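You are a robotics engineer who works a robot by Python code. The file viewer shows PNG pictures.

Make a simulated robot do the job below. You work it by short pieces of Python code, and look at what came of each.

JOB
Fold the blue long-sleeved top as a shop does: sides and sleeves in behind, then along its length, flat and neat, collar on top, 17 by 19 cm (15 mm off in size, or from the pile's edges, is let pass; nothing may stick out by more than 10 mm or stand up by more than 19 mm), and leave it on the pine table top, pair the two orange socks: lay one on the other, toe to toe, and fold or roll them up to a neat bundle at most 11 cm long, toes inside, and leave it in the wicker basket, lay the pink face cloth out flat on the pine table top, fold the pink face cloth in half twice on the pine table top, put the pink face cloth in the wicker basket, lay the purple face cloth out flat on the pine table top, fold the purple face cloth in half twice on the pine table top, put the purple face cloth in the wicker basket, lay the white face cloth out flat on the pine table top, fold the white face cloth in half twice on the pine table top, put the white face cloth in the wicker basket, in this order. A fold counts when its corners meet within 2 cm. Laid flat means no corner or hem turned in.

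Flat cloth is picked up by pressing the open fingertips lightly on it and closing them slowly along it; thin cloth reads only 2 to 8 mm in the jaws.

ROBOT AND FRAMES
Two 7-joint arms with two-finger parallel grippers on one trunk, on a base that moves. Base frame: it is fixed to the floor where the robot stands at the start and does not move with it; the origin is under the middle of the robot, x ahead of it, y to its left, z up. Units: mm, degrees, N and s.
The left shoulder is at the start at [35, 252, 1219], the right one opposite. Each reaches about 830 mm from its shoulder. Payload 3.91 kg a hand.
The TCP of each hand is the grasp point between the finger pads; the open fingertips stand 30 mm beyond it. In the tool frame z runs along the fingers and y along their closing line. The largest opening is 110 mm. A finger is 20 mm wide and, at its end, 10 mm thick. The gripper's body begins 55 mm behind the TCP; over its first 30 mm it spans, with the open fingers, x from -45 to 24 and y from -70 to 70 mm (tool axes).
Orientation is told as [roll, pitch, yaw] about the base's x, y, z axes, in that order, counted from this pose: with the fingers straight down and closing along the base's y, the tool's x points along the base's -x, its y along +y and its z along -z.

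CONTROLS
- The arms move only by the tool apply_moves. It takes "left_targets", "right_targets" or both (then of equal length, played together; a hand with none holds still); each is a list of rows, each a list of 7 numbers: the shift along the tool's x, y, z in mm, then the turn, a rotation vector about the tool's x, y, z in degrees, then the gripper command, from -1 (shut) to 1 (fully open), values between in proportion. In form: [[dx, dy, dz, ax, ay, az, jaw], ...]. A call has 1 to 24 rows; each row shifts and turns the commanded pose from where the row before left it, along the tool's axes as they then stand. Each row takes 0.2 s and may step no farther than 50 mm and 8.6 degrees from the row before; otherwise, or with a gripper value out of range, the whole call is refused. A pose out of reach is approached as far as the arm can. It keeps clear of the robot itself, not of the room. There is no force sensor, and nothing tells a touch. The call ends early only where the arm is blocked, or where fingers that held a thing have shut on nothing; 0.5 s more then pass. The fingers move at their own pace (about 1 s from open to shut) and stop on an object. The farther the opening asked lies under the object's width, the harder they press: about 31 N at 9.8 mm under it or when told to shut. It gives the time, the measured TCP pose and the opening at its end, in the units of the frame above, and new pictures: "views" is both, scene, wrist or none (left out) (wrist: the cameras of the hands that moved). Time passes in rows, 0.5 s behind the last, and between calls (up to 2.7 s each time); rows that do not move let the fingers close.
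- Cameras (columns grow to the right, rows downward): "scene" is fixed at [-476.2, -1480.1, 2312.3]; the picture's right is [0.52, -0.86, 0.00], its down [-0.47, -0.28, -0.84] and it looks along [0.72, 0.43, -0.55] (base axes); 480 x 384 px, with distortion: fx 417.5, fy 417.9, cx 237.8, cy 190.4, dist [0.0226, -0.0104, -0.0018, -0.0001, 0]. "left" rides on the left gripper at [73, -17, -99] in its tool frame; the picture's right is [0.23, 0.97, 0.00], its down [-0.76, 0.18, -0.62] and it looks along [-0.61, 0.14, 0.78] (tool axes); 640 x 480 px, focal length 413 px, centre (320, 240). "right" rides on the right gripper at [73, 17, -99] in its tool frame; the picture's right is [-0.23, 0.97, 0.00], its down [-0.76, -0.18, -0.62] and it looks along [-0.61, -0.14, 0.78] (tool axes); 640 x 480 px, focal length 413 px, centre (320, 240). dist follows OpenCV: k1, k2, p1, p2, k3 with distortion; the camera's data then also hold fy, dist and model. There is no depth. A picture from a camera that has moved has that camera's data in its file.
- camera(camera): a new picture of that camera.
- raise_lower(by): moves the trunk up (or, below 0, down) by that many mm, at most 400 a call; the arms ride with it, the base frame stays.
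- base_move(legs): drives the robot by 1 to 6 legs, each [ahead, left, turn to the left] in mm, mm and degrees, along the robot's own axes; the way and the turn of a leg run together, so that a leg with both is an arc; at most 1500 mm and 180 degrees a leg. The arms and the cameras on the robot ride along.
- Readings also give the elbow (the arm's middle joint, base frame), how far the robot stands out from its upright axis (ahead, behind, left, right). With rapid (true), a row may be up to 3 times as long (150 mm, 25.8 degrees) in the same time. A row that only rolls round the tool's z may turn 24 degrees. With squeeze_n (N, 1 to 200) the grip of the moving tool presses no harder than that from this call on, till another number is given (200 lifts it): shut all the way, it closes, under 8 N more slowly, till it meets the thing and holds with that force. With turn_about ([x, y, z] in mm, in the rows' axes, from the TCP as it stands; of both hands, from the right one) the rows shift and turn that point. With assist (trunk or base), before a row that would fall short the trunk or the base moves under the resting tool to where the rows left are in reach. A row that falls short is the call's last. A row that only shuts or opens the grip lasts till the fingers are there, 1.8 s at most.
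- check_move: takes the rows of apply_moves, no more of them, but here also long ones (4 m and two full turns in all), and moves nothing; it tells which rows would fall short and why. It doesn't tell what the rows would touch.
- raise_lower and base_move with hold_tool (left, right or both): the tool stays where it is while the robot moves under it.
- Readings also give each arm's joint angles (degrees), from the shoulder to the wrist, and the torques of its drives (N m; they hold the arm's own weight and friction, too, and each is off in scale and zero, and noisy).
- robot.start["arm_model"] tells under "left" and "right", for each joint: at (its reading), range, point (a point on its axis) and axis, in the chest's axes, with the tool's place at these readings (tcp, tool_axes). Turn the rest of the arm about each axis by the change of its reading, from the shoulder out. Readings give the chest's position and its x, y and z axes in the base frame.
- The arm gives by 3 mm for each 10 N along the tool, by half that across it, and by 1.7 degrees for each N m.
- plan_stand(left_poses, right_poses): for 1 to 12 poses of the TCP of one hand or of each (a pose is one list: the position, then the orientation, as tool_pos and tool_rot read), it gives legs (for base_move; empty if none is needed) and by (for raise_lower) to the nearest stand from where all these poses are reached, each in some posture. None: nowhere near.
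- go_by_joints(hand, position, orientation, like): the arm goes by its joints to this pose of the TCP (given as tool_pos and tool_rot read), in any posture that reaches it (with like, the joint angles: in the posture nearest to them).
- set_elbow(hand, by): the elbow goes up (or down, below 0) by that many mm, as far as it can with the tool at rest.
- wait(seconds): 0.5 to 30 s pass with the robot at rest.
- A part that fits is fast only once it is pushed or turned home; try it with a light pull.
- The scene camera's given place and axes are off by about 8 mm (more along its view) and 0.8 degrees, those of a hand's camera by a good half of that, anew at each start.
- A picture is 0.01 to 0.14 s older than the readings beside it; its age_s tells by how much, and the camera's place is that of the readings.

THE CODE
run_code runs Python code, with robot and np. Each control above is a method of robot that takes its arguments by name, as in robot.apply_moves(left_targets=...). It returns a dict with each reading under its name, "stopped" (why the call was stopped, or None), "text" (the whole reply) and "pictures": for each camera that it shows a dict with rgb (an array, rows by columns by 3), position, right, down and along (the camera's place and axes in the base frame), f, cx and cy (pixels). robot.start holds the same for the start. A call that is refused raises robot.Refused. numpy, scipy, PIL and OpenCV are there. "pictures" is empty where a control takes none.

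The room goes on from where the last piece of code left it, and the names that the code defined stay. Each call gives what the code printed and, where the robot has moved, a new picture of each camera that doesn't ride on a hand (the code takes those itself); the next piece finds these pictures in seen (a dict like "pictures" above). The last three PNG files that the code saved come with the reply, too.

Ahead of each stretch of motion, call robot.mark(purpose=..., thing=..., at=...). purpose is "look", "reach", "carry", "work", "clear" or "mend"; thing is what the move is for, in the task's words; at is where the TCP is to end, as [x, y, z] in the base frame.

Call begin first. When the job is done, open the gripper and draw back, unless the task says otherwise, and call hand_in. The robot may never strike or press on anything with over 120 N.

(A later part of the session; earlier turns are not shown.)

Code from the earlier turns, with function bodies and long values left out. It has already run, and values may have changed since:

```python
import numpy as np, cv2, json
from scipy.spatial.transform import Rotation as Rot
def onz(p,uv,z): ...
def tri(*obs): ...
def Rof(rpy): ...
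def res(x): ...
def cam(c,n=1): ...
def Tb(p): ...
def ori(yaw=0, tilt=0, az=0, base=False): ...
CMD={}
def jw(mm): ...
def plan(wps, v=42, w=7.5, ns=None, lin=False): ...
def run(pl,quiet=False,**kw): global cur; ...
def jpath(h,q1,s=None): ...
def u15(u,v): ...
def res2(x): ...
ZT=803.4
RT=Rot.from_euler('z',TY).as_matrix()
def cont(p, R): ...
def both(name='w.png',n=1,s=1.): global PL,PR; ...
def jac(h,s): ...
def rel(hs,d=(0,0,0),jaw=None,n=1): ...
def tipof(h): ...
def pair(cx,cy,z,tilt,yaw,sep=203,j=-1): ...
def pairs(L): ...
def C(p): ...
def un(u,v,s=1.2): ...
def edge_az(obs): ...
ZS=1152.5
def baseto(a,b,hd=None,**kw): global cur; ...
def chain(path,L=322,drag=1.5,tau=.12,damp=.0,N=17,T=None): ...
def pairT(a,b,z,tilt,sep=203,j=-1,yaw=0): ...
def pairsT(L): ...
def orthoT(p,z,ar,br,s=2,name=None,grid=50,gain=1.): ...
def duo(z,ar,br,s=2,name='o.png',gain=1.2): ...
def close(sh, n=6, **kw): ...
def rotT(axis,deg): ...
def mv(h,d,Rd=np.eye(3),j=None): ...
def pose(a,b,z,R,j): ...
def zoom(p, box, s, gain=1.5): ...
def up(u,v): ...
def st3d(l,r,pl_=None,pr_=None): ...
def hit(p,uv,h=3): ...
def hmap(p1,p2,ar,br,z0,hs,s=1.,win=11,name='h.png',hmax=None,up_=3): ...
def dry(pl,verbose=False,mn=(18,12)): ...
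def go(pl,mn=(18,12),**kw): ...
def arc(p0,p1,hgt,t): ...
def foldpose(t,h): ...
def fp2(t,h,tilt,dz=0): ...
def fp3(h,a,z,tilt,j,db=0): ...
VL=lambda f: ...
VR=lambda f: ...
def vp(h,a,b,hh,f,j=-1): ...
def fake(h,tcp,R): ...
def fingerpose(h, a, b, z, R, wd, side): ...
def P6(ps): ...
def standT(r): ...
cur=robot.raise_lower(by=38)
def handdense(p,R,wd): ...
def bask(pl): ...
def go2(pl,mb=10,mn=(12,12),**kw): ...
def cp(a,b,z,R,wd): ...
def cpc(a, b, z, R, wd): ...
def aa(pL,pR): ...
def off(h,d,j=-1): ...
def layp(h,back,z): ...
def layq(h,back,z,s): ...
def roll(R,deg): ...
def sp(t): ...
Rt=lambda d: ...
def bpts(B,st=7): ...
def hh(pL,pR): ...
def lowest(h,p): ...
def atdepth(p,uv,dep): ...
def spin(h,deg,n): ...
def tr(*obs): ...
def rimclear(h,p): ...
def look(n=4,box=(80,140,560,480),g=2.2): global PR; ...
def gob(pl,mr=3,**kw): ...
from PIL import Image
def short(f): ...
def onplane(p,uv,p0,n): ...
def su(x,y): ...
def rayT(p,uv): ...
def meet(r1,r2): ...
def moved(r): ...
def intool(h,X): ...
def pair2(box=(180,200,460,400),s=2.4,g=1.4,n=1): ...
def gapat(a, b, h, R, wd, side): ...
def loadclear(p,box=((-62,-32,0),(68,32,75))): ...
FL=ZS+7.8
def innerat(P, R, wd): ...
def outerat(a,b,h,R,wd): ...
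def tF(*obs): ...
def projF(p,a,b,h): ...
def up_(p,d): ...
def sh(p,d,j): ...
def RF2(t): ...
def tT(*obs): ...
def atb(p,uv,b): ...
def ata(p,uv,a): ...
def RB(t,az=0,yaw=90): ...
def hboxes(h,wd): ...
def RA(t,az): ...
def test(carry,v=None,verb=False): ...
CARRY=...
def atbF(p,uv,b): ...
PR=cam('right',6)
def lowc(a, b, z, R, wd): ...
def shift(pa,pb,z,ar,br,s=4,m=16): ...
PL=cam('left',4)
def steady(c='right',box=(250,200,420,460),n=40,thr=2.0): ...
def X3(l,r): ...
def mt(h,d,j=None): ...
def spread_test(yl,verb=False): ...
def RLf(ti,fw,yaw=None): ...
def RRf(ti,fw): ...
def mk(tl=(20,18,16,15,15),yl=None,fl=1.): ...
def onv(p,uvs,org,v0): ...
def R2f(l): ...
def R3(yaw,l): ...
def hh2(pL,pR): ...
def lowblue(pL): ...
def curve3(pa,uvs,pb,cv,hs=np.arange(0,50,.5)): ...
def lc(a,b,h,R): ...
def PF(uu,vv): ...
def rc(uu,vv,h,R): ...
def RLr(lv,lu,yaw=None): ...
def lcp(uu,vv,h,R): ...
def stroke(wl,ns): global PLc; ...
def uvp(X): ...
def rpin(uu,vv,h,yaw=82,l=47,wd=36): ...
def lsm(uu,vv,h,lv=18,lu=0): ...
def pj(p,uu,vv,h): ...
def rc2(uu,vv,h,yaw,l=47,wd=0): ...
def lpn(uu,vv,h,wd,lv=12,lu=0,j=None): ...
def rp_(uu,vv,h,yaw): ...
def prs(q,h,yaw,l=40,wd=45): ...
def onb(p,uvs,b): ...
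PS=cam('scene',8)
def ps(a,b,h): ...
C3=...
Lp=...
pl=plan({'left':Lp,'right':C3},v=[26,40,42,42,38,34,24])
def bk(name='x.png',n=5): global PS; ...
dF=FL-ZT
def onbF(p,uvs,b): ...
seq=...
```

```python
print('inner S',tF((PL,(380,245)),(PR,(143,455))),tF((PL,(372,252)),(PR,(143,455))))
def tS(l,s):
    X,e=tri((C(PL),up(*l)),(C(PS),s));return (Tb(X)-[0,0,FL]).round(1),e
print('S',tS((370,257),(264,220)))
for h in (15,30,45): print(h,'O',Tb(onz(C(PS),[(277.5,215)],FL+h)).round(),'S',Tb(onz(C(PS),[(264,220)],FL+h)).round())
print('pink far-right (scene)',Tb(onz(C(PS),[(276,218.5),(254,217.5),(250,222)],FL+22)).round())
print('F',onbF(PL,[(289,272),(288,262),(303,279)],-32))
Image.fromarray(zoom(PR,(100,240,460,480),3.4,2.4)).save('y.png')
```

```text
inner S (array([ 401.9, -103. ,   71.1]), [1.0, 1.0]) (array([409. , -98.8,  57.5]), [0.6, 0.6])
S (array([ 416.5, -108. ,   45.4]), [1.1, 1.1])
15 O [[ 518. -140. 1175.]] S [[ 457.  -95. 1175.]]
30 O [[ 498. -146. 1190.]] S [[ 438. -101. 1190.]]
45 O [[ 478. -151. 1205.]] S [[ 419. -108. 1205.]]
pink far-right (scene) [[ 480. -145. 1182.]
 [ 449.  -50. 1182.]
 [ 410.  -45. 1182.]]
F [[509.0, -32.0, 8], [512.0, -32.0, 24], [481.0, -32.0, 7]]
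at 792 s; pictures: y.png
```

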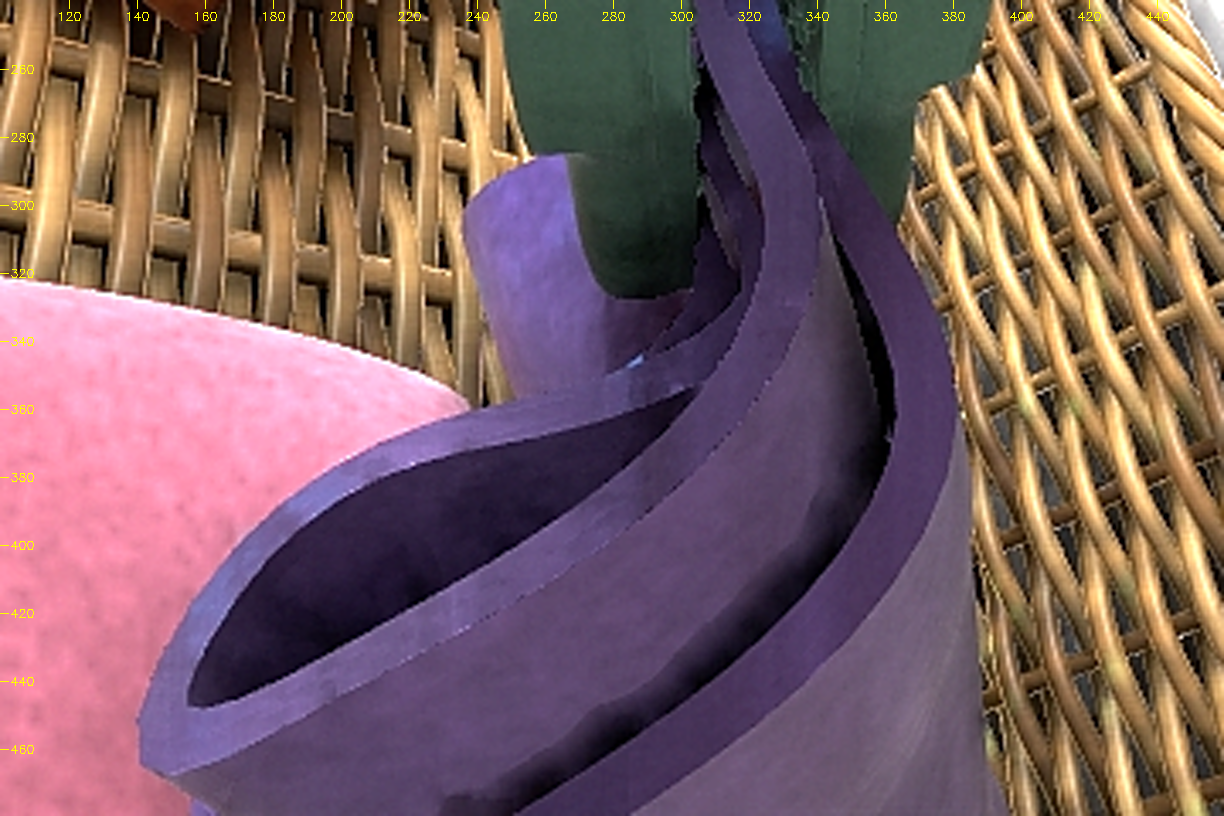

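```python
def rz(R,d): return R@Rot.from_euler('z',d,degrees=True).as_matrix()
seq=[pose(436,-62,FL+70,rz(RA(36,0),-8),-1),pose(418,-66,FL+58,rz(RA(31,0),-14),-1)]
gob(plan({'right':seq},ns=[2,2]));bk()
```

```text
rim 19
right min clear shelf/upper/table/wall [ 59.  90. 417. 137.] ikerr 0.0 q_end [102.  58. -67.  65.  78. -84. -99.] elb [ 464. -840. 1284.]
rows 4 room 90 arm-arm 276.0 280.0 at 0 | every row is in reach | OK
t 793.7 stopped None
  left tip(T) [ 236.1  305.9 1382. ] dev [1.  0.9 0. ] 0.4 w 64.2 elb(T) [ 124.  650. 1396.] q [120, -6, -59, 66, 92, -95, 14] tq [18.5, 2.9, 6.1, 0.3, -0.1, 0.4, 0.1]
  right tip(T) [ 417.7  -67.  1219.8] dev [-0.2 -1.1  1.6] 0.3 w 9.0 elb(T) [  23.  -60. 1284.] q [101, 58, -66, 64, 78, -84, -100] tq [18.6, -0.2, 6.7, 1.6, -0.1, 0.2, -0.1]
at 794 s; pictures: scene, w.png, x.png
```

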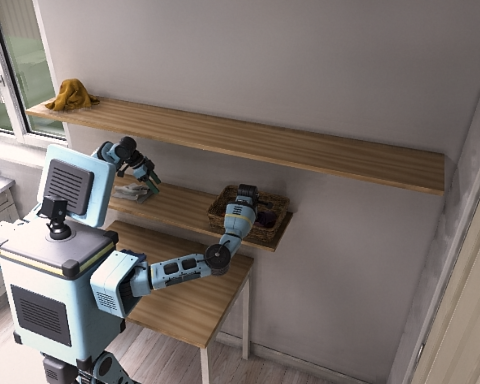

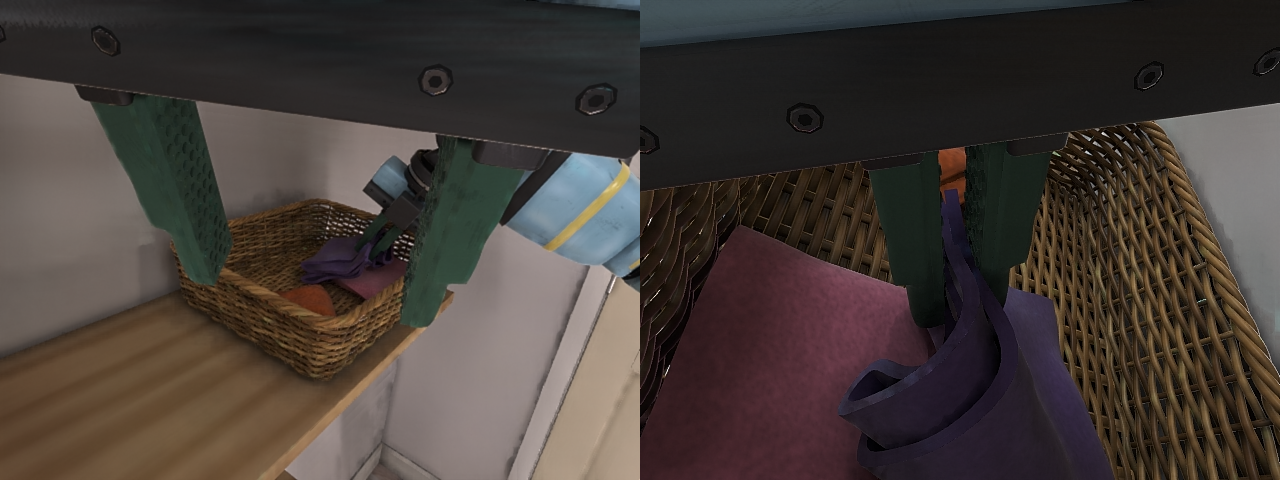

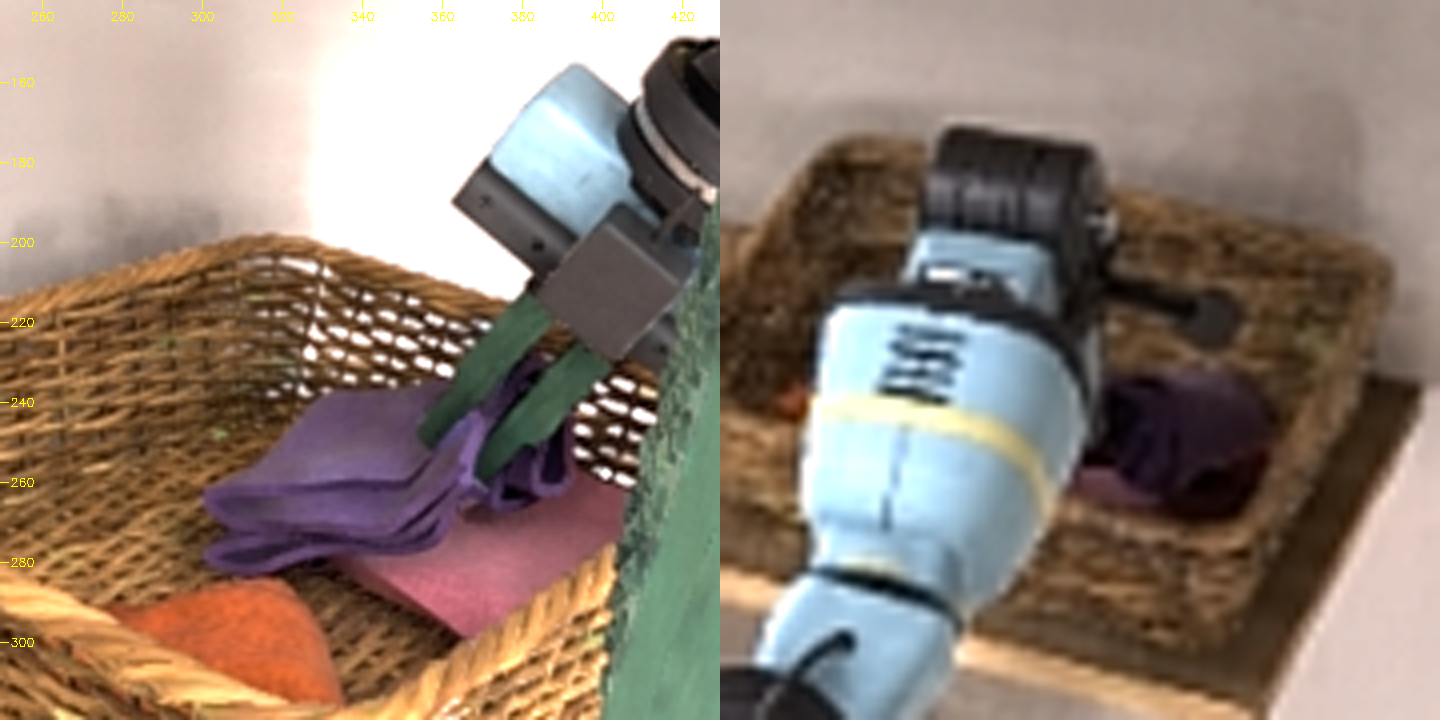

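```python
Image.fromarray(np.hstack([zoom(PL,(340,220,420,290),9,2.8),zoom(PR,(170,270,410,480),3,2.8)])).save('y.png')
print(tF((PL,(389,262)),(PR,(199,410))),tF((PL,(376,266)),(PR,(220,462))))
for h in (25,35,45): print(h,hit(PR,[(199,412),(219,462)],dF+h).tolist())
```

```text
(array([ 387. , -108.9,   48.2]), [2.7, 2.7]) (array([ 405.9, -116.6,   29.7]), [1.4, 1.4])
25 [[395.9, -102.1], [405.7, -116.1]]
35 [[393.3, -104.9], [402.4, -117.9]]
45 [[390.6, -107.6], [399.1, -119.7]]
at 794 s; pictures: y.png
```

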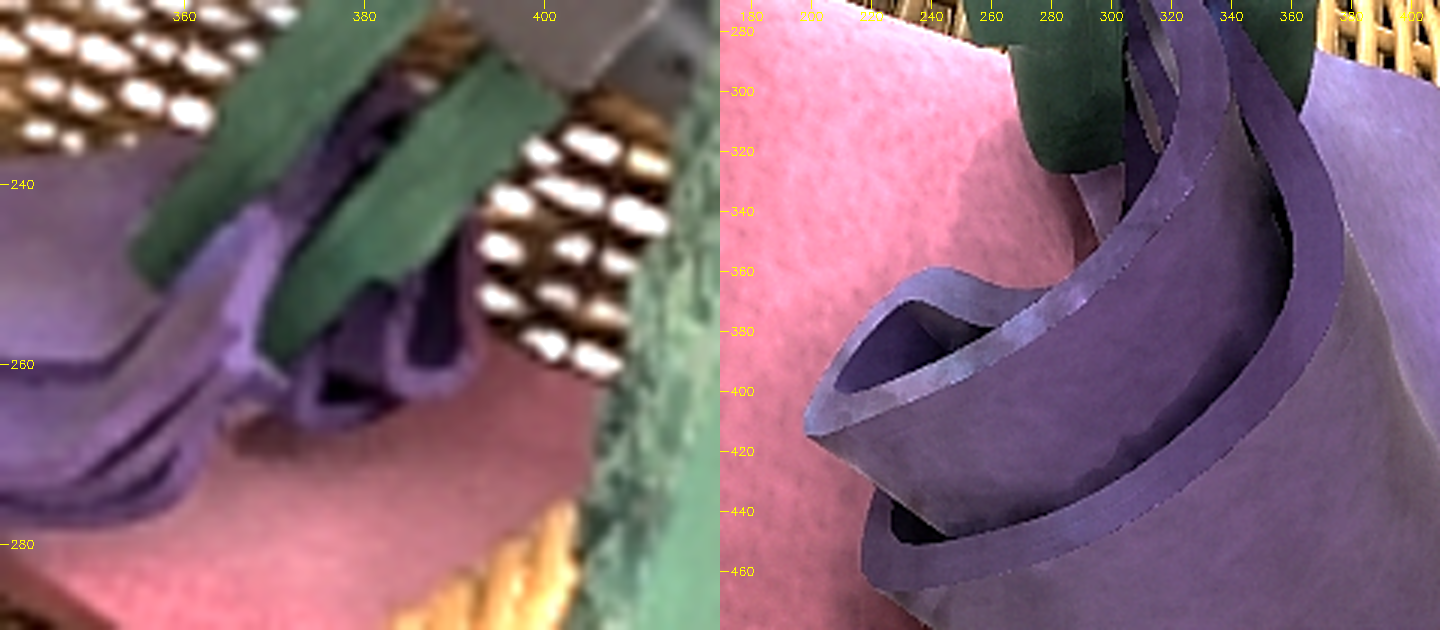

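```python
both(); bk()
```

```text
at 794 s; pictures: w.png, x.png
```

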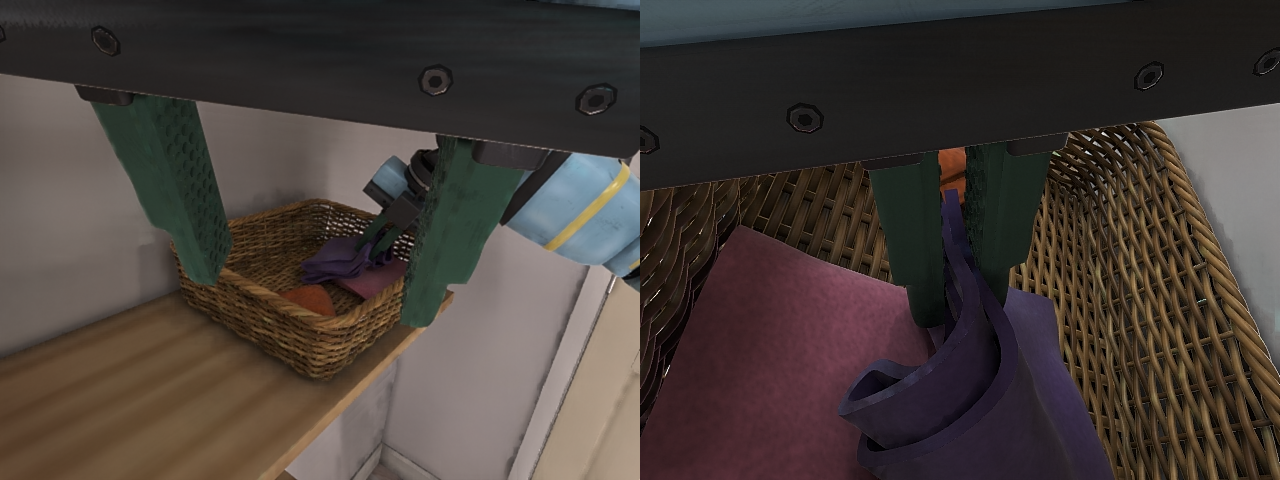

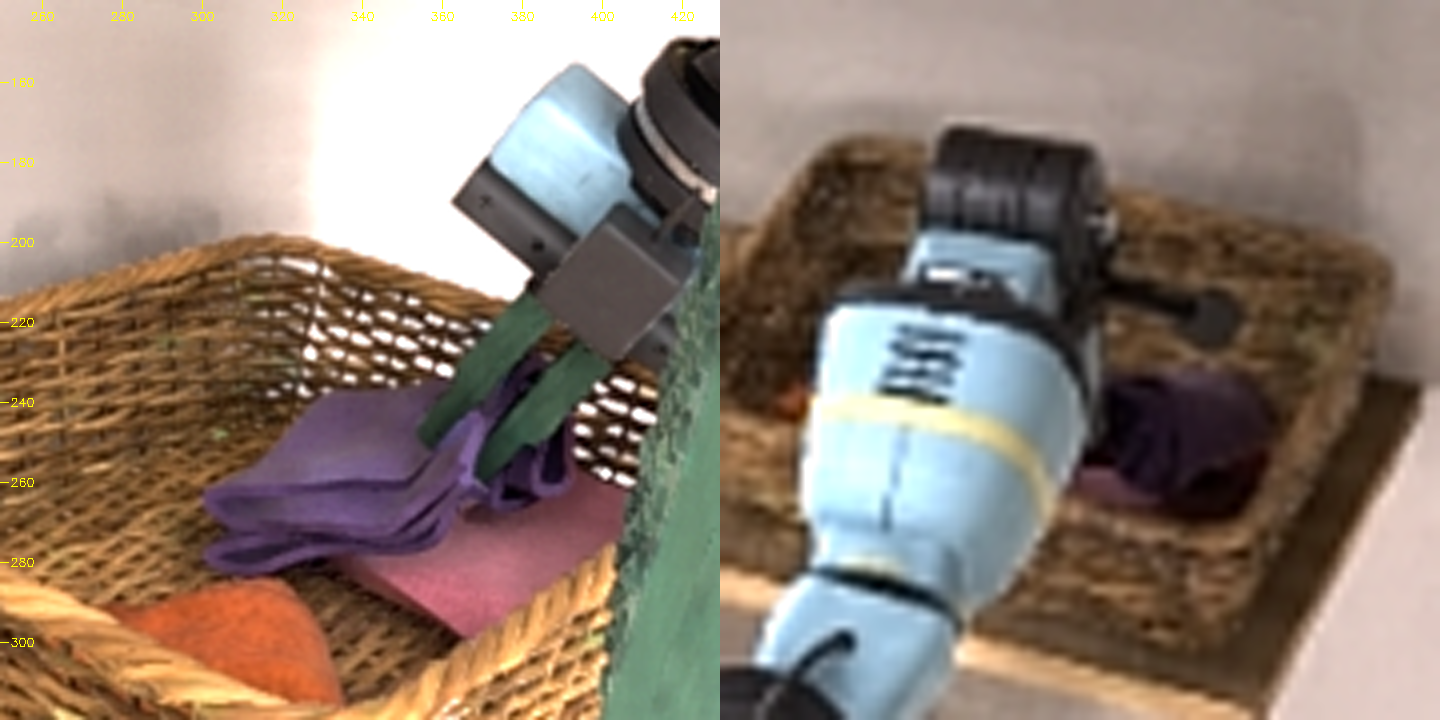

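```python
R0=CMD['right'][1]
print(Tb(tipof('right'))-[0,0,FL])
robot.mark(purpose='carry',thing='purple face cloth',at=list(pose(412,-98,FL+64,R0,-1)[0]))
pl=plan({'right':[pose(416,-72,FL+70,R0,-1),pose(413,-92,FL+72,R0,-1),pose(412,-98,FL+66,R0,-1)]},v=12)
gob(pl); bk()
```

```text
[418. -66.  58.]
rim 19
right min clear shelf/upper/table/wall [ 59.  78. 418. 166.] ikerr 0.3 q_end [ 103.   59.  -66.   60.   78.  -85. -105.] elb [ 461. -842. 1288.]
rows 4 room 78 arm-arm 287.0 289.0 at 0 | every row is in reach | OK
t 794.8 stopped None
  left tip(T) [ 242.8  296.7 1393.4] dev [0.9 0.8 0. ] 115.5 w 64.2 elb(T) [ 124.  651. 1396.] q [120, -6, -59, 66, 92, -95, 14] tq [18.9, 2.8, 6.2, 0.3, -0.2, 0.4, 0.1]
  right tip(T) [ 404.5  -85.3 1227.4] dev [-0.3 -1.6  0.5] 115.3 w 9.0 elb(T) [  20.  -63. 1287.] q [102, 59, -65, 60, 78, -85, -106] tq [18.1, -0.5, 6.9, 2.4, -0.2, 0.4, -0.1]
at 795 s; pictures: scene, w.png, x.png
```

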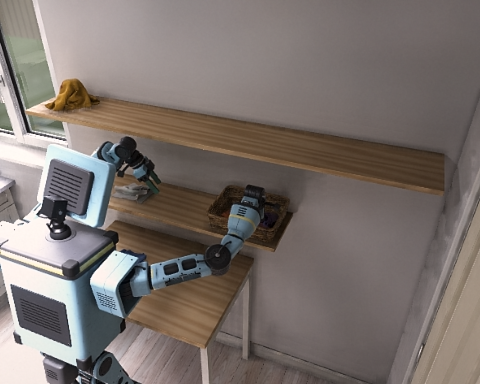

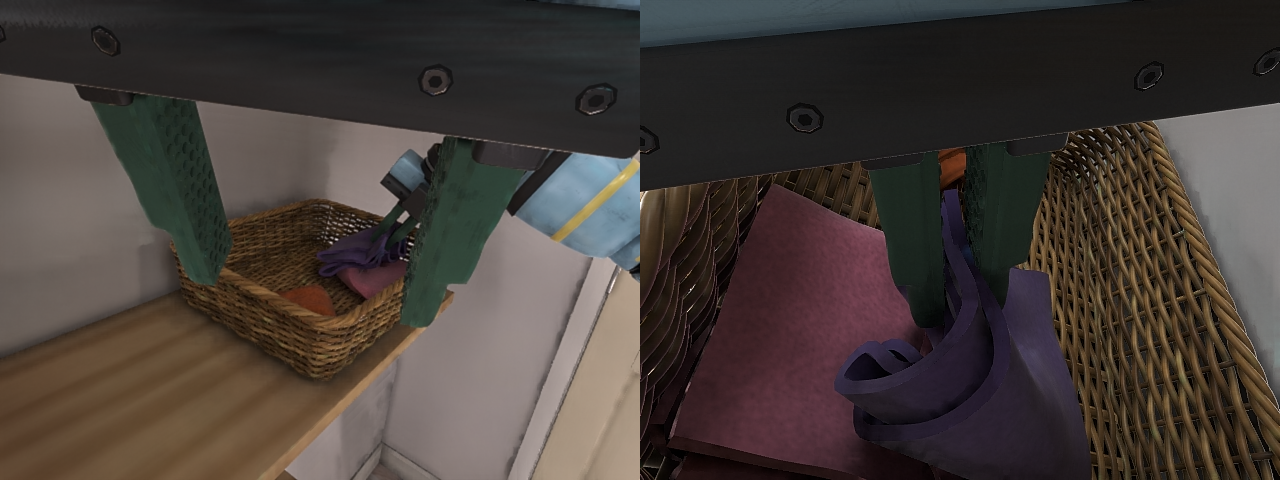

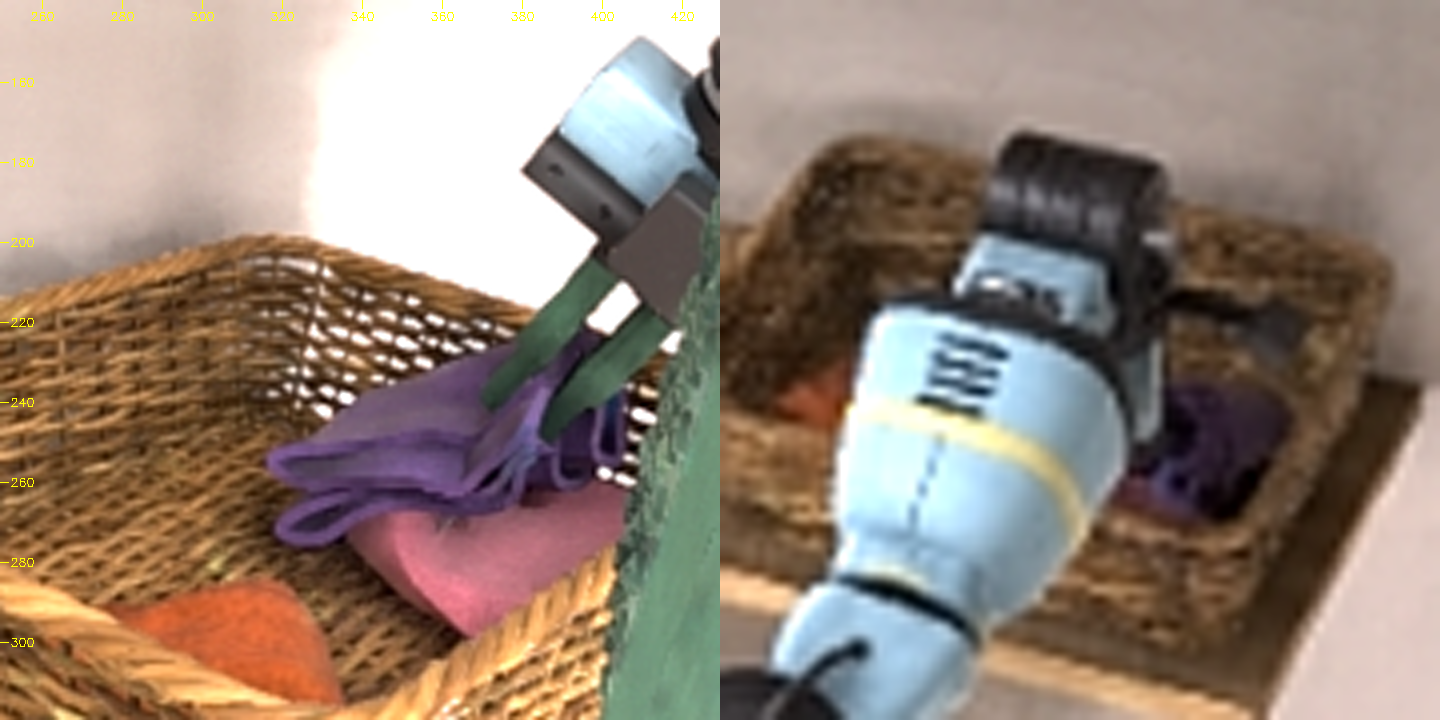

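```python
A=zoom(PR,(140,170,480,480),3,3.0); B=zoom(PL,(305,205,425,315),8,2.3)
H=max(A.shape[0],B.shape[0])
pad=lambda X:np.pad(X,((0,H-X.shape[0]),(0,0),(0,0)))
Image.fromarray(np.hstack([pad(A),pad(B)])).save('x.png')
```

```text
at 795 s; pictures: x.png
```

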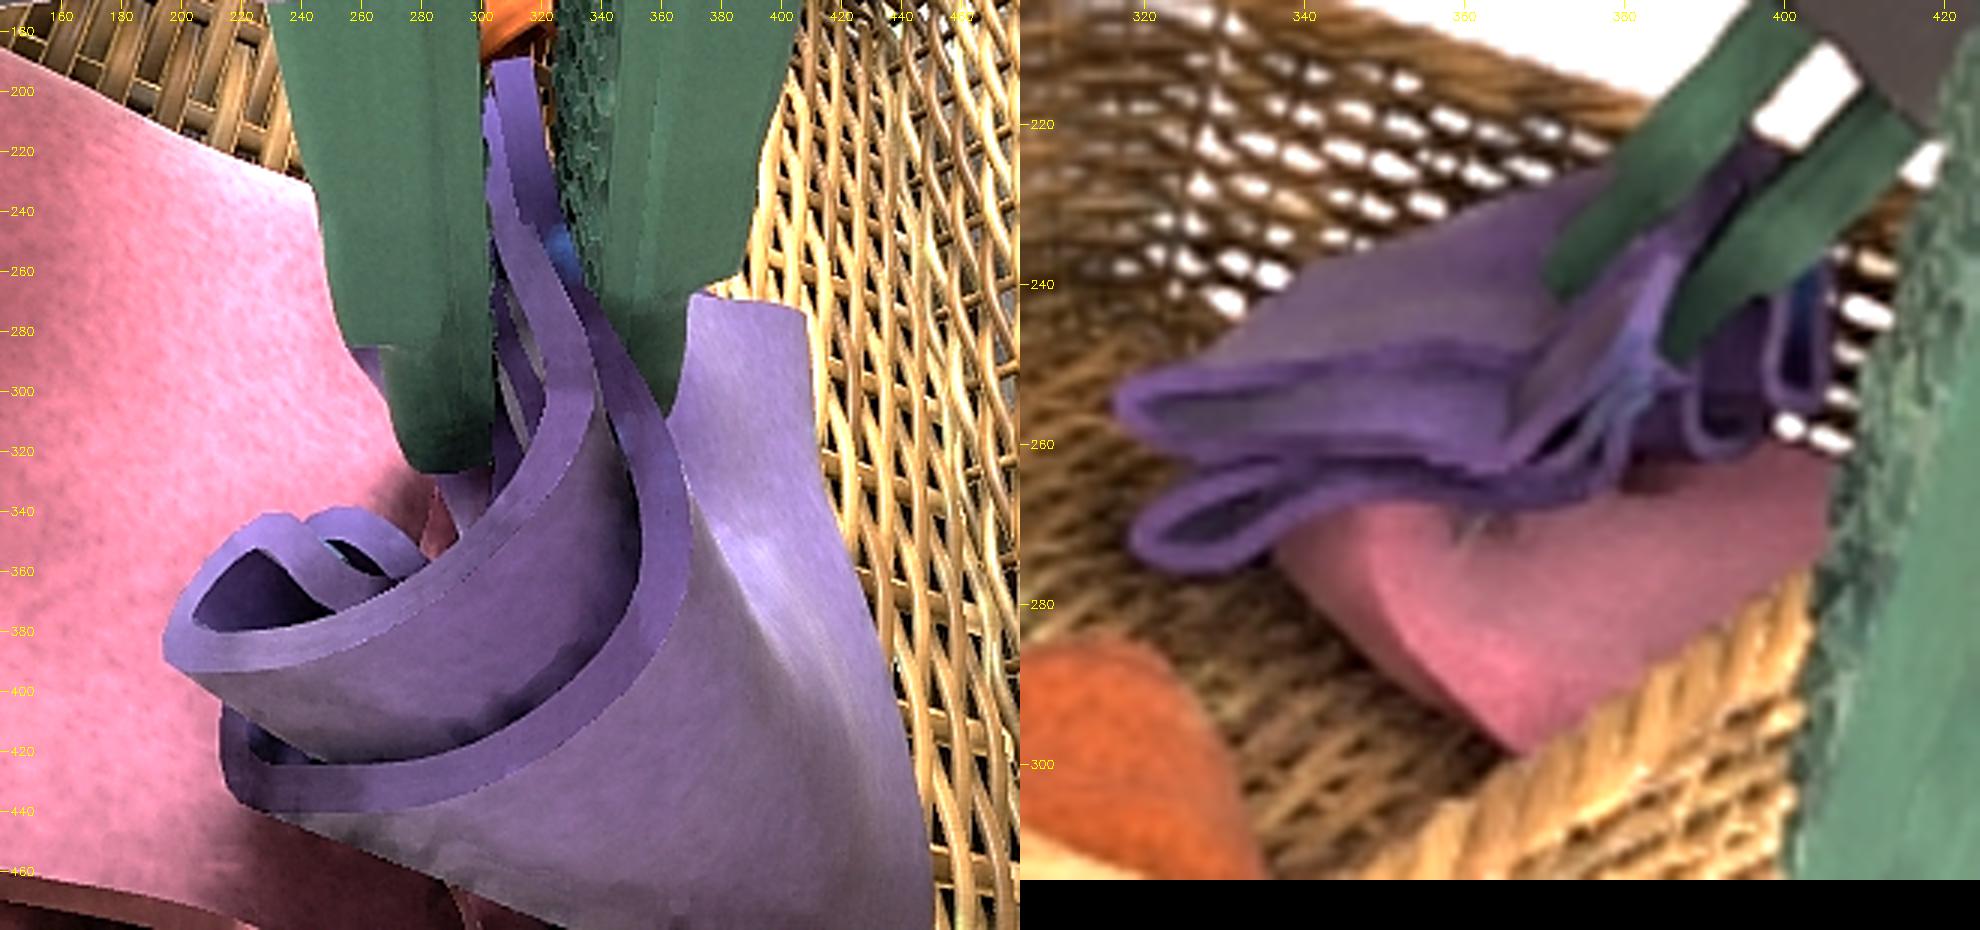

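```python
print('inner',tF((PR,(233,343)),(PL,(401,255))))
print('outer',tF((PR,(260,341)),(PL,(391,261))))
for nm,uv in dict(toploop=(316,253),botloop=(319,273),pinkbend=(348,268),pinkl=(336,273),pinkf=(366,298)).items():
    print(nm,onbF(PL,[uv],-40),onbF(PL,[uv],-60),onbF(PL,[uv],-80))
print(hit(PR,[(135,185),(243,232),(268,305),(30,435),(280,465)],dF+18))
print(hit(PL,[(336,273),(366,298)],dF+12))
```

```text
inner (array([ 381.1, -123.4,   60.6]), [7.4, 7.4])
outer (array([ 392.7, -116. ,   50. ]), [8.6, 8.6])
toploop [[469.0, -40.0, 52]] [[482.0, -60.0, 41]] [[496.0, -80.0, 31]]
botloop [[459.0, -40.0, 23]] [[472.0, -60.0, 11]] [[485.0, -80.0, 0]]
pinkbend [[413.0, -40.0, 49]] [[424.0, -60.0, 38]] [[435.0, -80.0, 28]]
pinkl [[431.0, -40.0, 34]] [[442.0, -60.0, 23]] [[454.0, -80.0, 12]]
pinkf [[378.0, -40.0, 17]] [[387.0, -60.0, 4]] [[397.0, -80.0, -8]]
[[ 343.6  -38.9]
 [ 398.   -42.5]
 [ 416.3  -78.8]
 [ 344.6 -145.9]
 [ 429.  -144.4]]
[[454.1 -79.6]
 [381.5 -47.6]]
at 795 s; pictures: none, as the robot has not moved
```

```python
Ra=lambda l,r: rz(RA(l,0),r)
robot.mark(purpose='carry',thing='purple face cloth',at=list(pose(412,-74,FL+46,Ra(31,-6),-1)[0]))
pl=plan({'right':[pose(411,-96,FL+55,Ra(31,-9),-1),pose(411,-87,FL+49,Ra(31,-7),-1),pose(412,-74,FL+46,Ra(31,-6),-1)]},v=8)
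gob(pl); bk()
```

```text
rim -9
Traceback (most recent call last):
  File "code495", line 4, in <module>
    gob(pl); bk()
    ~~~^^^^
  File "code191", line 3, in gob
    if m<mr: raise RuntimeError('rim')
             ^^^^^^^^^^^^^^^^^^^^^^^^^
RuntimeError: rim
at 795 s; pictures: none, as the robot has not moved
```

```python
for b,h,l,r in [(-96,55,31,-9),(-96,55,31,-14),(-87,49,31,-7),(-87,49,31,-14),(-87,49,28,-14),(-74,46,31,-6),(-74,46,31,-14),(-74,46,28,-10),(-60,40,28,-8),(-52,36,28,-5),(-52,36,28,0),(-52,36,25,-10)]:
    print(b,h,l,r,rimclear('right',pose(413,b,FL+h,Ra(l,r),-1)))
```

```text
-96 55 31 -9 (8, [375.0, -184.0, 96.0])
-96 55 31 -14 (9, [379.0, -185.0, 97.0])
-87 49 31 -7 (-1, [381.0, -183.0, 87.0])
-87 49 31 -14 (2, [388.0, -185.0, 90.0])
-87 49 28 -14 (3, [390.0, -185.0, 91.0])
-74 46 31 -6 (-9, [384.0, -175.0, 83.0])
-74 46 31 -14 (-8, [392.0, -176.0, 87.0])
-74 46 28 -10 (-9, [390.0, -175.0, 86.0])
-60 40 28 -8 (-6, [387.0, -172.0, 88.0])
-52 36 28 -5 (0, [382.0, -166.0, 87.0])
-52 36 28 0 (1, [376.0, -165.0, 85.0])
-52 36 25 -10 (2, [392.0, -164.0, 86.0])
at 795 s; pictures: none, as the robot has not moved
```

```python
print(Tb(PR['position'])-[0,0,ZS], Tb(tipof('right'))-[0,0,ZS])
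p=pose(413,-74,FL+46,Ra(31,-6),-1)
print(Tb(p[0])-[0,0,ZS], (RT.T@p[1]).round(2))
print(Tb(p[0]+p[1]@np.array([73,17,-99]))-[0,0,ZS])
```

```text
[ 346.78 -174.23  186.3 ] [412.  -98.   73.8]
[401.7  -89.28  77.01] [[ 0.67  0.64  0.38]
 [ 0.43 -0.75  0.51]
 [ 0.61 -0.18 -0.77]]
[ 424.13 -121.2   194.89]
at 795 s; pictures: none, as the robot has not moved
```

```python
R0=np.diag([-1.,1.,-1.])
for h in ('left','right'):
    Rm=Rof(cur[h+'_tool_rot']); print(h,np.degrees(Rot.from_matrix(CMD[h][1].T@Rm).magnitude()), CMD[h][0]-np.array(cur[h+'_tool_pos']))
print(np.degrees(Rot.from_matrix(CMD['right'][1].T@Ra(31,-14)).magnitude()))
for b,h,l,r in [(-96,55,31,-9),(-87,49,31,-7),(-74,46,31,-6),(-60,40,28,-4),(-52,36,28,0)]:
    print(b,h,l,r,rimclear('right',pose(413,b,FL+h,Ra(l,r),-1)))
```

```text
left 0.3919704158390306 [-0.82 -0.89 -0.02]
right 0.1654756781104599 [ 0.07  1.6  -0.48]
1.8508336438969118e-14
-96 55 31 -9 (19, [317.0, -73.0, 104.0])
-87 49 31 -7 (13, [319.0, -80.0, 100.0])
-74 46 31 -6 (11, [321.0, -79.0, 97.0])
-60 40 28 -4 (9, [322.0, -50.0, 96.0])
-52 36 28 0 (5, [323.0, -38.0, 92.0])
at 795 s; pictures: none, as the robot has not moved
```

```python
robot.mark(purpose='carry',thing='purple face cloth',at=list(pose(412,-74,FL+46,Ra(31,-6),-1)[0]))
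pl=plan({'right':[pose(411,-96,FL+55,Ra(31,-9),-1),pose(411,-87,FL+49,Ra(31,-7),-1),pose(412,-74,FL+46,Ra(31,-6),-1)]},v=8)
gob(pl); bk()
```

```text
rim 11
right min clear shelf/upper/table/wall [ 48.  84. 414. 172.] ikerr 0.1 q_end [ 99.  60. -65.  67.  78. -83. -92.] elb [ 457. -848. 1276.]
rows 5 room 89 arm-arm 306.0 295.0 at 5 | every row is in reach | OK
t 796.2 stopped None
  left tip(T) [ 236.   306.2 1382. ] dev [0.9 1.2 0. ] 0.3 w 64.2 elb(T) [ 124.  650. 1395.] q [120, -6, -59, 66, 92, -95, 14] tq [18.3, 2.6, 6.1, 0.4, -0.2, 0.5, 0.1]
  right tip(T) [ 411.6  -74.  1207.4] dev [-0.5  0.   1.1] 0.2 w 9.0 elb(T) [  12.  -68. 1278.] q [101, 61, -68, 67, 79, -82, -91] tq [17.2, 0.9, 7.6, 1.3, -0.1, 0.3, 0.0]
at 796 s; pictures: scene, w.png, x.png
```

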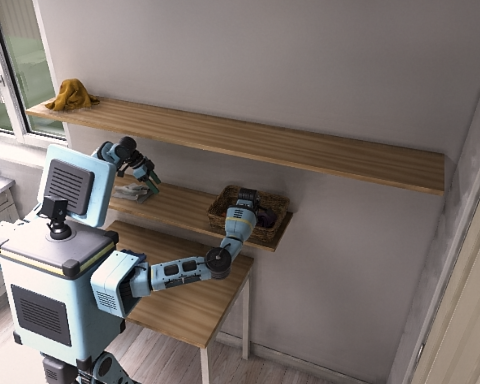

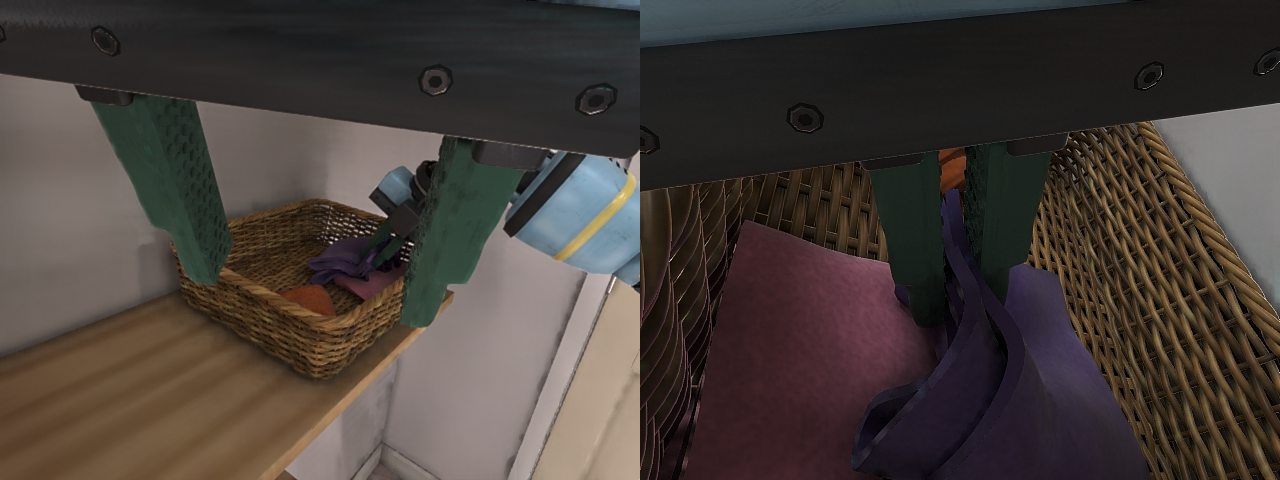

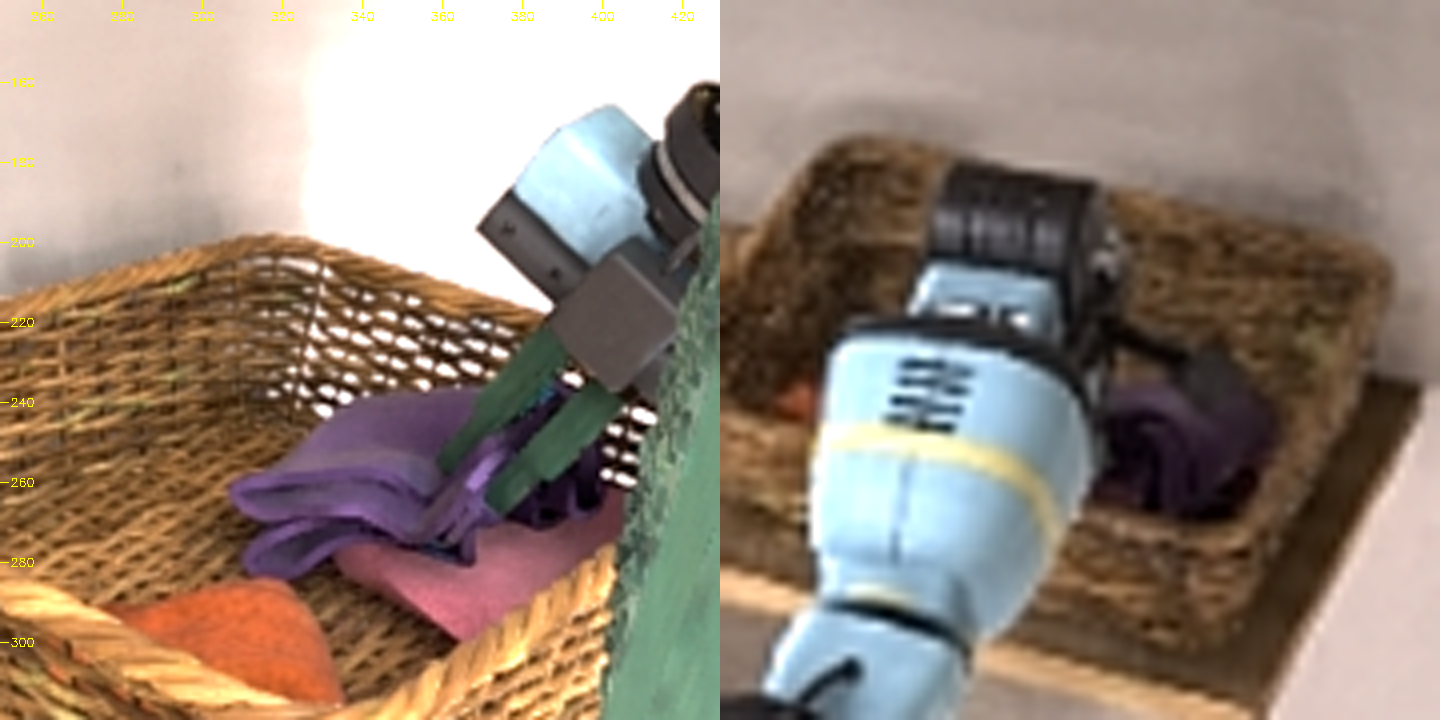

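```python
robot.mark(purpose='carry',thing='purple face cloth',at=list(pose(413,-50,FL+40,Ra(30,-2),-1)[0]))
pl=plan({'right':[pose(412,-62,FL+43,Ra(31,-4),-1),pose(413,-50,FL+40,Ra(30,-2),-1)]},v=8)
gob(pl); bk()
A_=zoom(PR,(140,170,560,480),2.6,3.0); B_=zoom(PL,(295,215,415,315),8,2.3)
def side(*ims):
    Hh=max(i.shape[0] for i in ims);return np.hstack([np.pad(i,((0,Hh-i.shape[0]),(0,0),(0,0))) for i in ims])
Image.fromarray(side(A_,B_)).save('y.png')
```

```text
rim 7
right min clear shelf/upper/table/wall [ 42. 104. 414. 171.] ikerr 0.1 q_end [100.  60. -68.  70.  78. -83. -84.] elb [ 460. -846. 1276.]
rows 4 room 85 arm-arm 295.0 279.0 at 4 | every row is in reach | OK
t 797.5 stopped None
  left tip(T) [ 236.  306. 1382.] dev [0.9 1.  0. ] 0.3 w 64.2 elb(T) [ 124.  650. 1395.] q [120, -6, -59, 66, 92, -95, 14] tq [18.5, 3.0, 6.2, 0.3, -0.2, 0.5, 0.1]
  right tip(T) [ 412.5  -50.8 1201.3] dev [-0.6 -0.9  0.9] 0.3 w 9.0 elb(T) [  16.  -66. 1276.] q [100, 60, -68, 70, 78, -83, -84] tq [17.8, -0.4, 7.2, 1.6, 0.1, 0.3, 0.1]
at 798 s; pictures: scene, w.png, x.png
```

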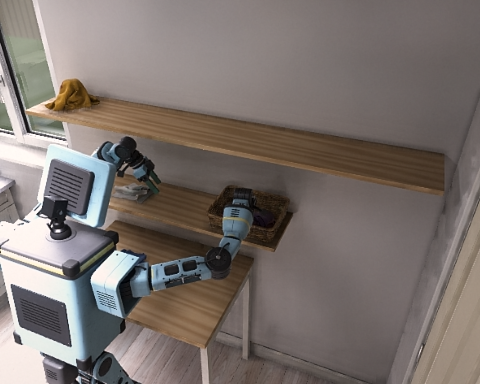

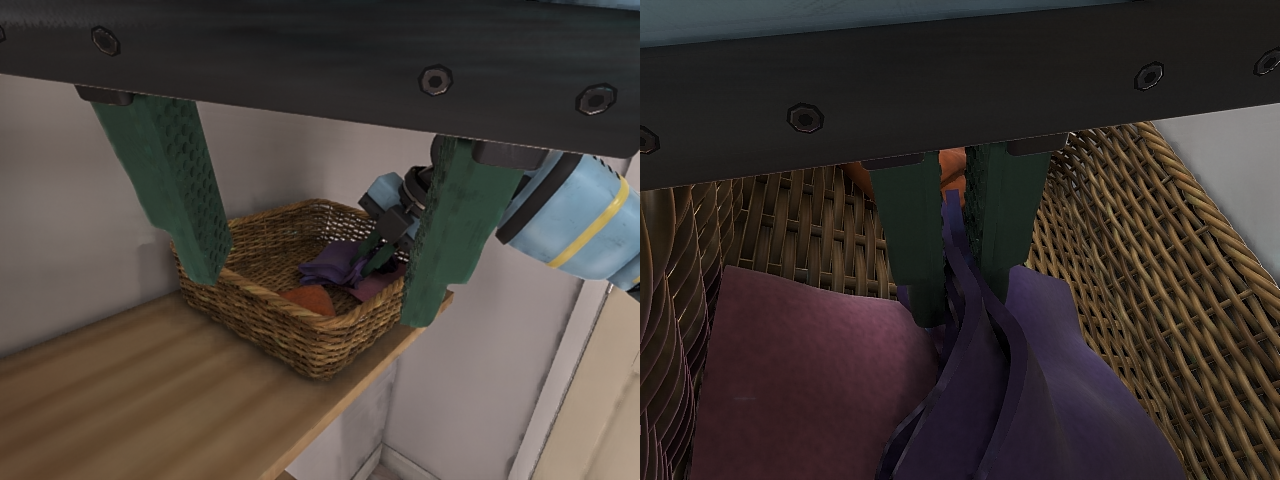

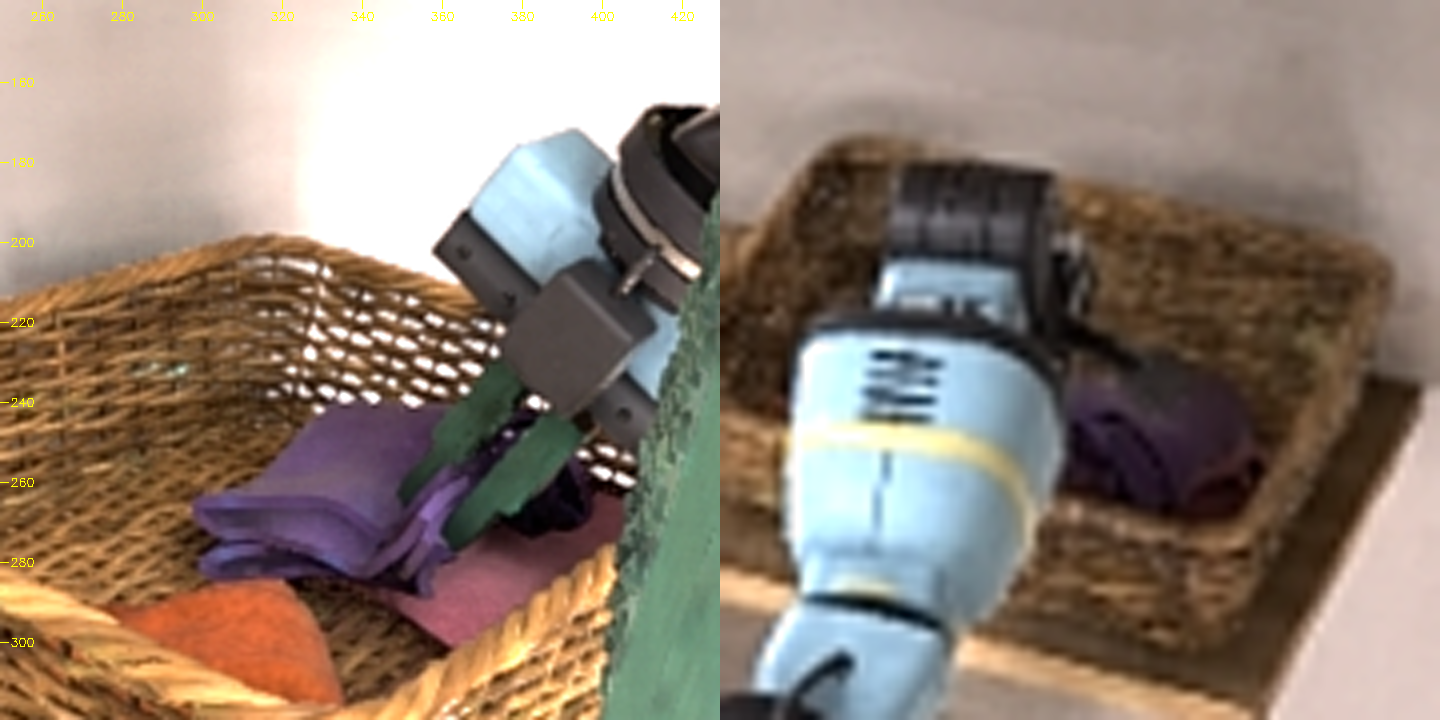

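```python
Image.fromarray(side(A_,B_)).save('y2.png')
print(hit(PR,[(85,266),(255,298),(55,470)],dF+18))
for nm,uv in dict(toploop=(298,267),botloop=(299,281),botcorner=(357,288),S=(388,272)).items():
    print(nm,onbF(PL,[uv],-20),onbF(PL,[uv],-35),onbF(PL,[uv],-120))
```

```text
[[341.9 -35.2]
 [402.1 -38.8]
 [344.5 -95.8]]
toploop [[483.0, -20.0, 30]] [[495.0, -35.0, 21]] [[558.0, -120.0, -30]]
botloop [[479.0, -20.0, 9]] [[490.0, -35.0, -1]] [[552.0, -120.0, -56]]
botcorner [[384.0, -20.0, 37]] [[391.0, -35.0, 28]] [[435.0, -120.0, -21]]
S [[345.0, -20.0, 76]] [[351.0, -35.0, 68]] [[387.0, -120.0, 26]]
at 798 s; pictures: none, as the robot has not moved
```

View y2.png

```text
The path y2.png is not an absolute path, it should start with `/`. Maybe you meant /y2.png?
```

```python
import os; print(os.getcwd())
Image.fromarray(side(A_,B_)).save('x.png')
```

```text
/workdir/runs/start0
at 798 s; pictures: none, as the robot has not moved
```

```python
def side(*ims):
    Hh=max(i.shape[0] for i in ims);X=np.hstack([np.pad(i,((0,Hh-i.shape[0]),(0,0),(0,0))) for i in ims])
    if X.shape[1]>1900: X=cv2.resize(X,None,fx=1900/X.shape[1],fy=1900/X.shape[1],interpolation=cv2.INTER_AREA)
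    return X
Image.fromarray(side(A_,B_)).save('x.png')
```

```text
at 798 s; pictures: x.png
```

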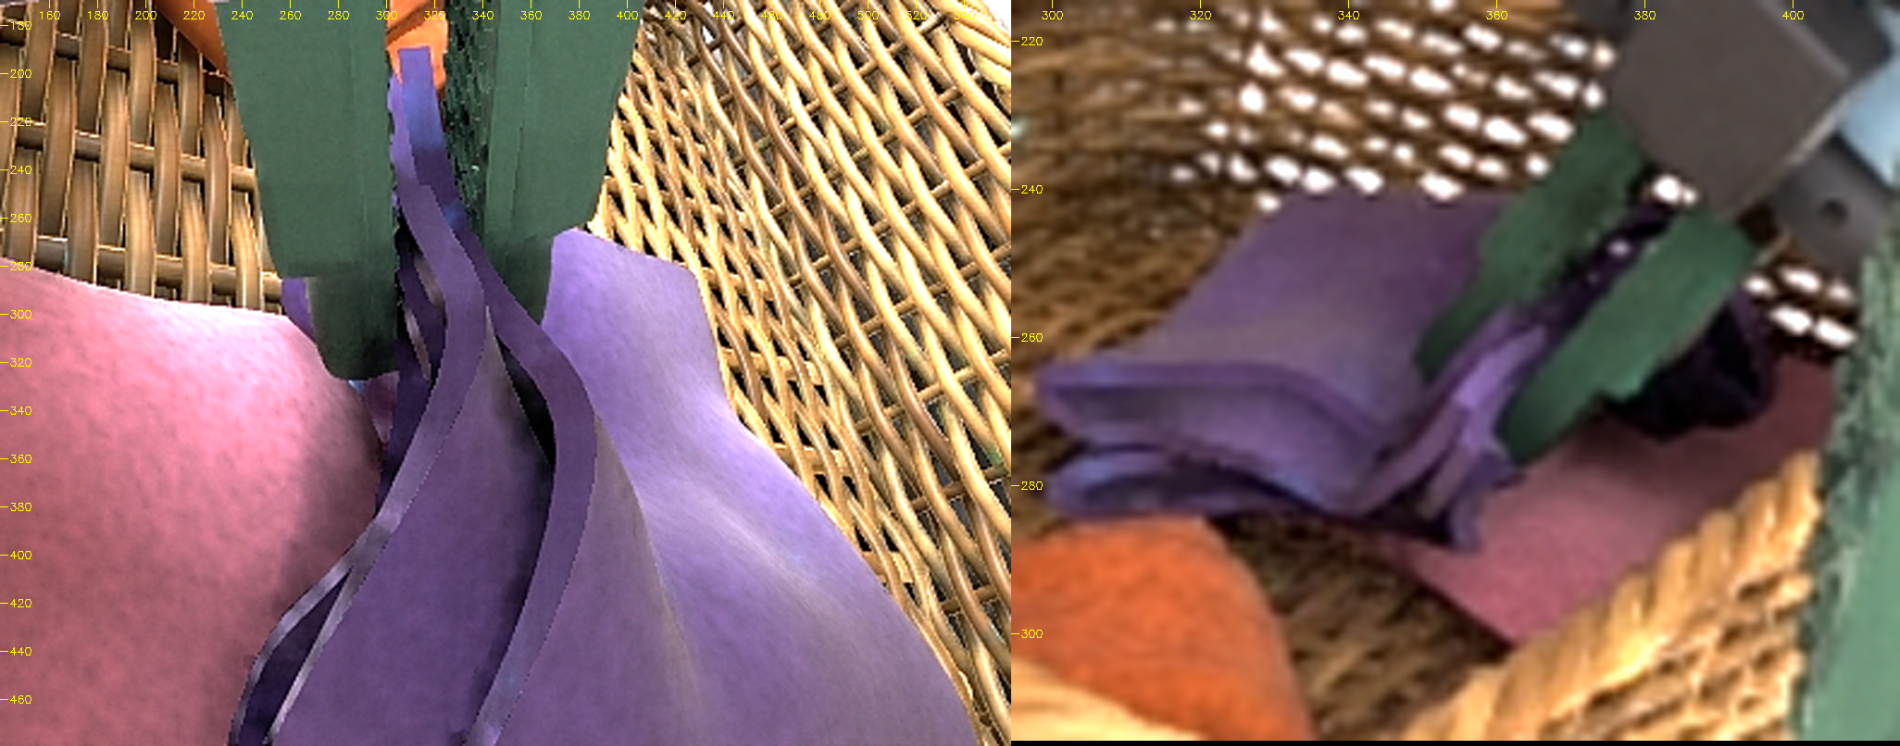

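```python
R1_=Ra(27,0)
w1=pose(410,-51,FL+38,Ra(28,-1),jw(16)); w2=pose(404,-52,FL+39,R1_,jw(38))
for w_ in (w1,w2): print(rimclear('right',w_))
w3=pose(392,-52,FL+62,R1_,jw(40)); w4=pose(385,-52,FL+100,Ra(30,0),jw(40))
for w_ in (w3,w4): print(rimclear('right',w_))
```

```text
(9, [320.0, -76.0, 94.0])
(-3, [342.0, -42.0, 83.0])
(-4, [340.0, -49.0, 85.0])
(15, [355.0, -49.0, 98.0])
at 798 s; pictures: none, as the robot has not moved
```

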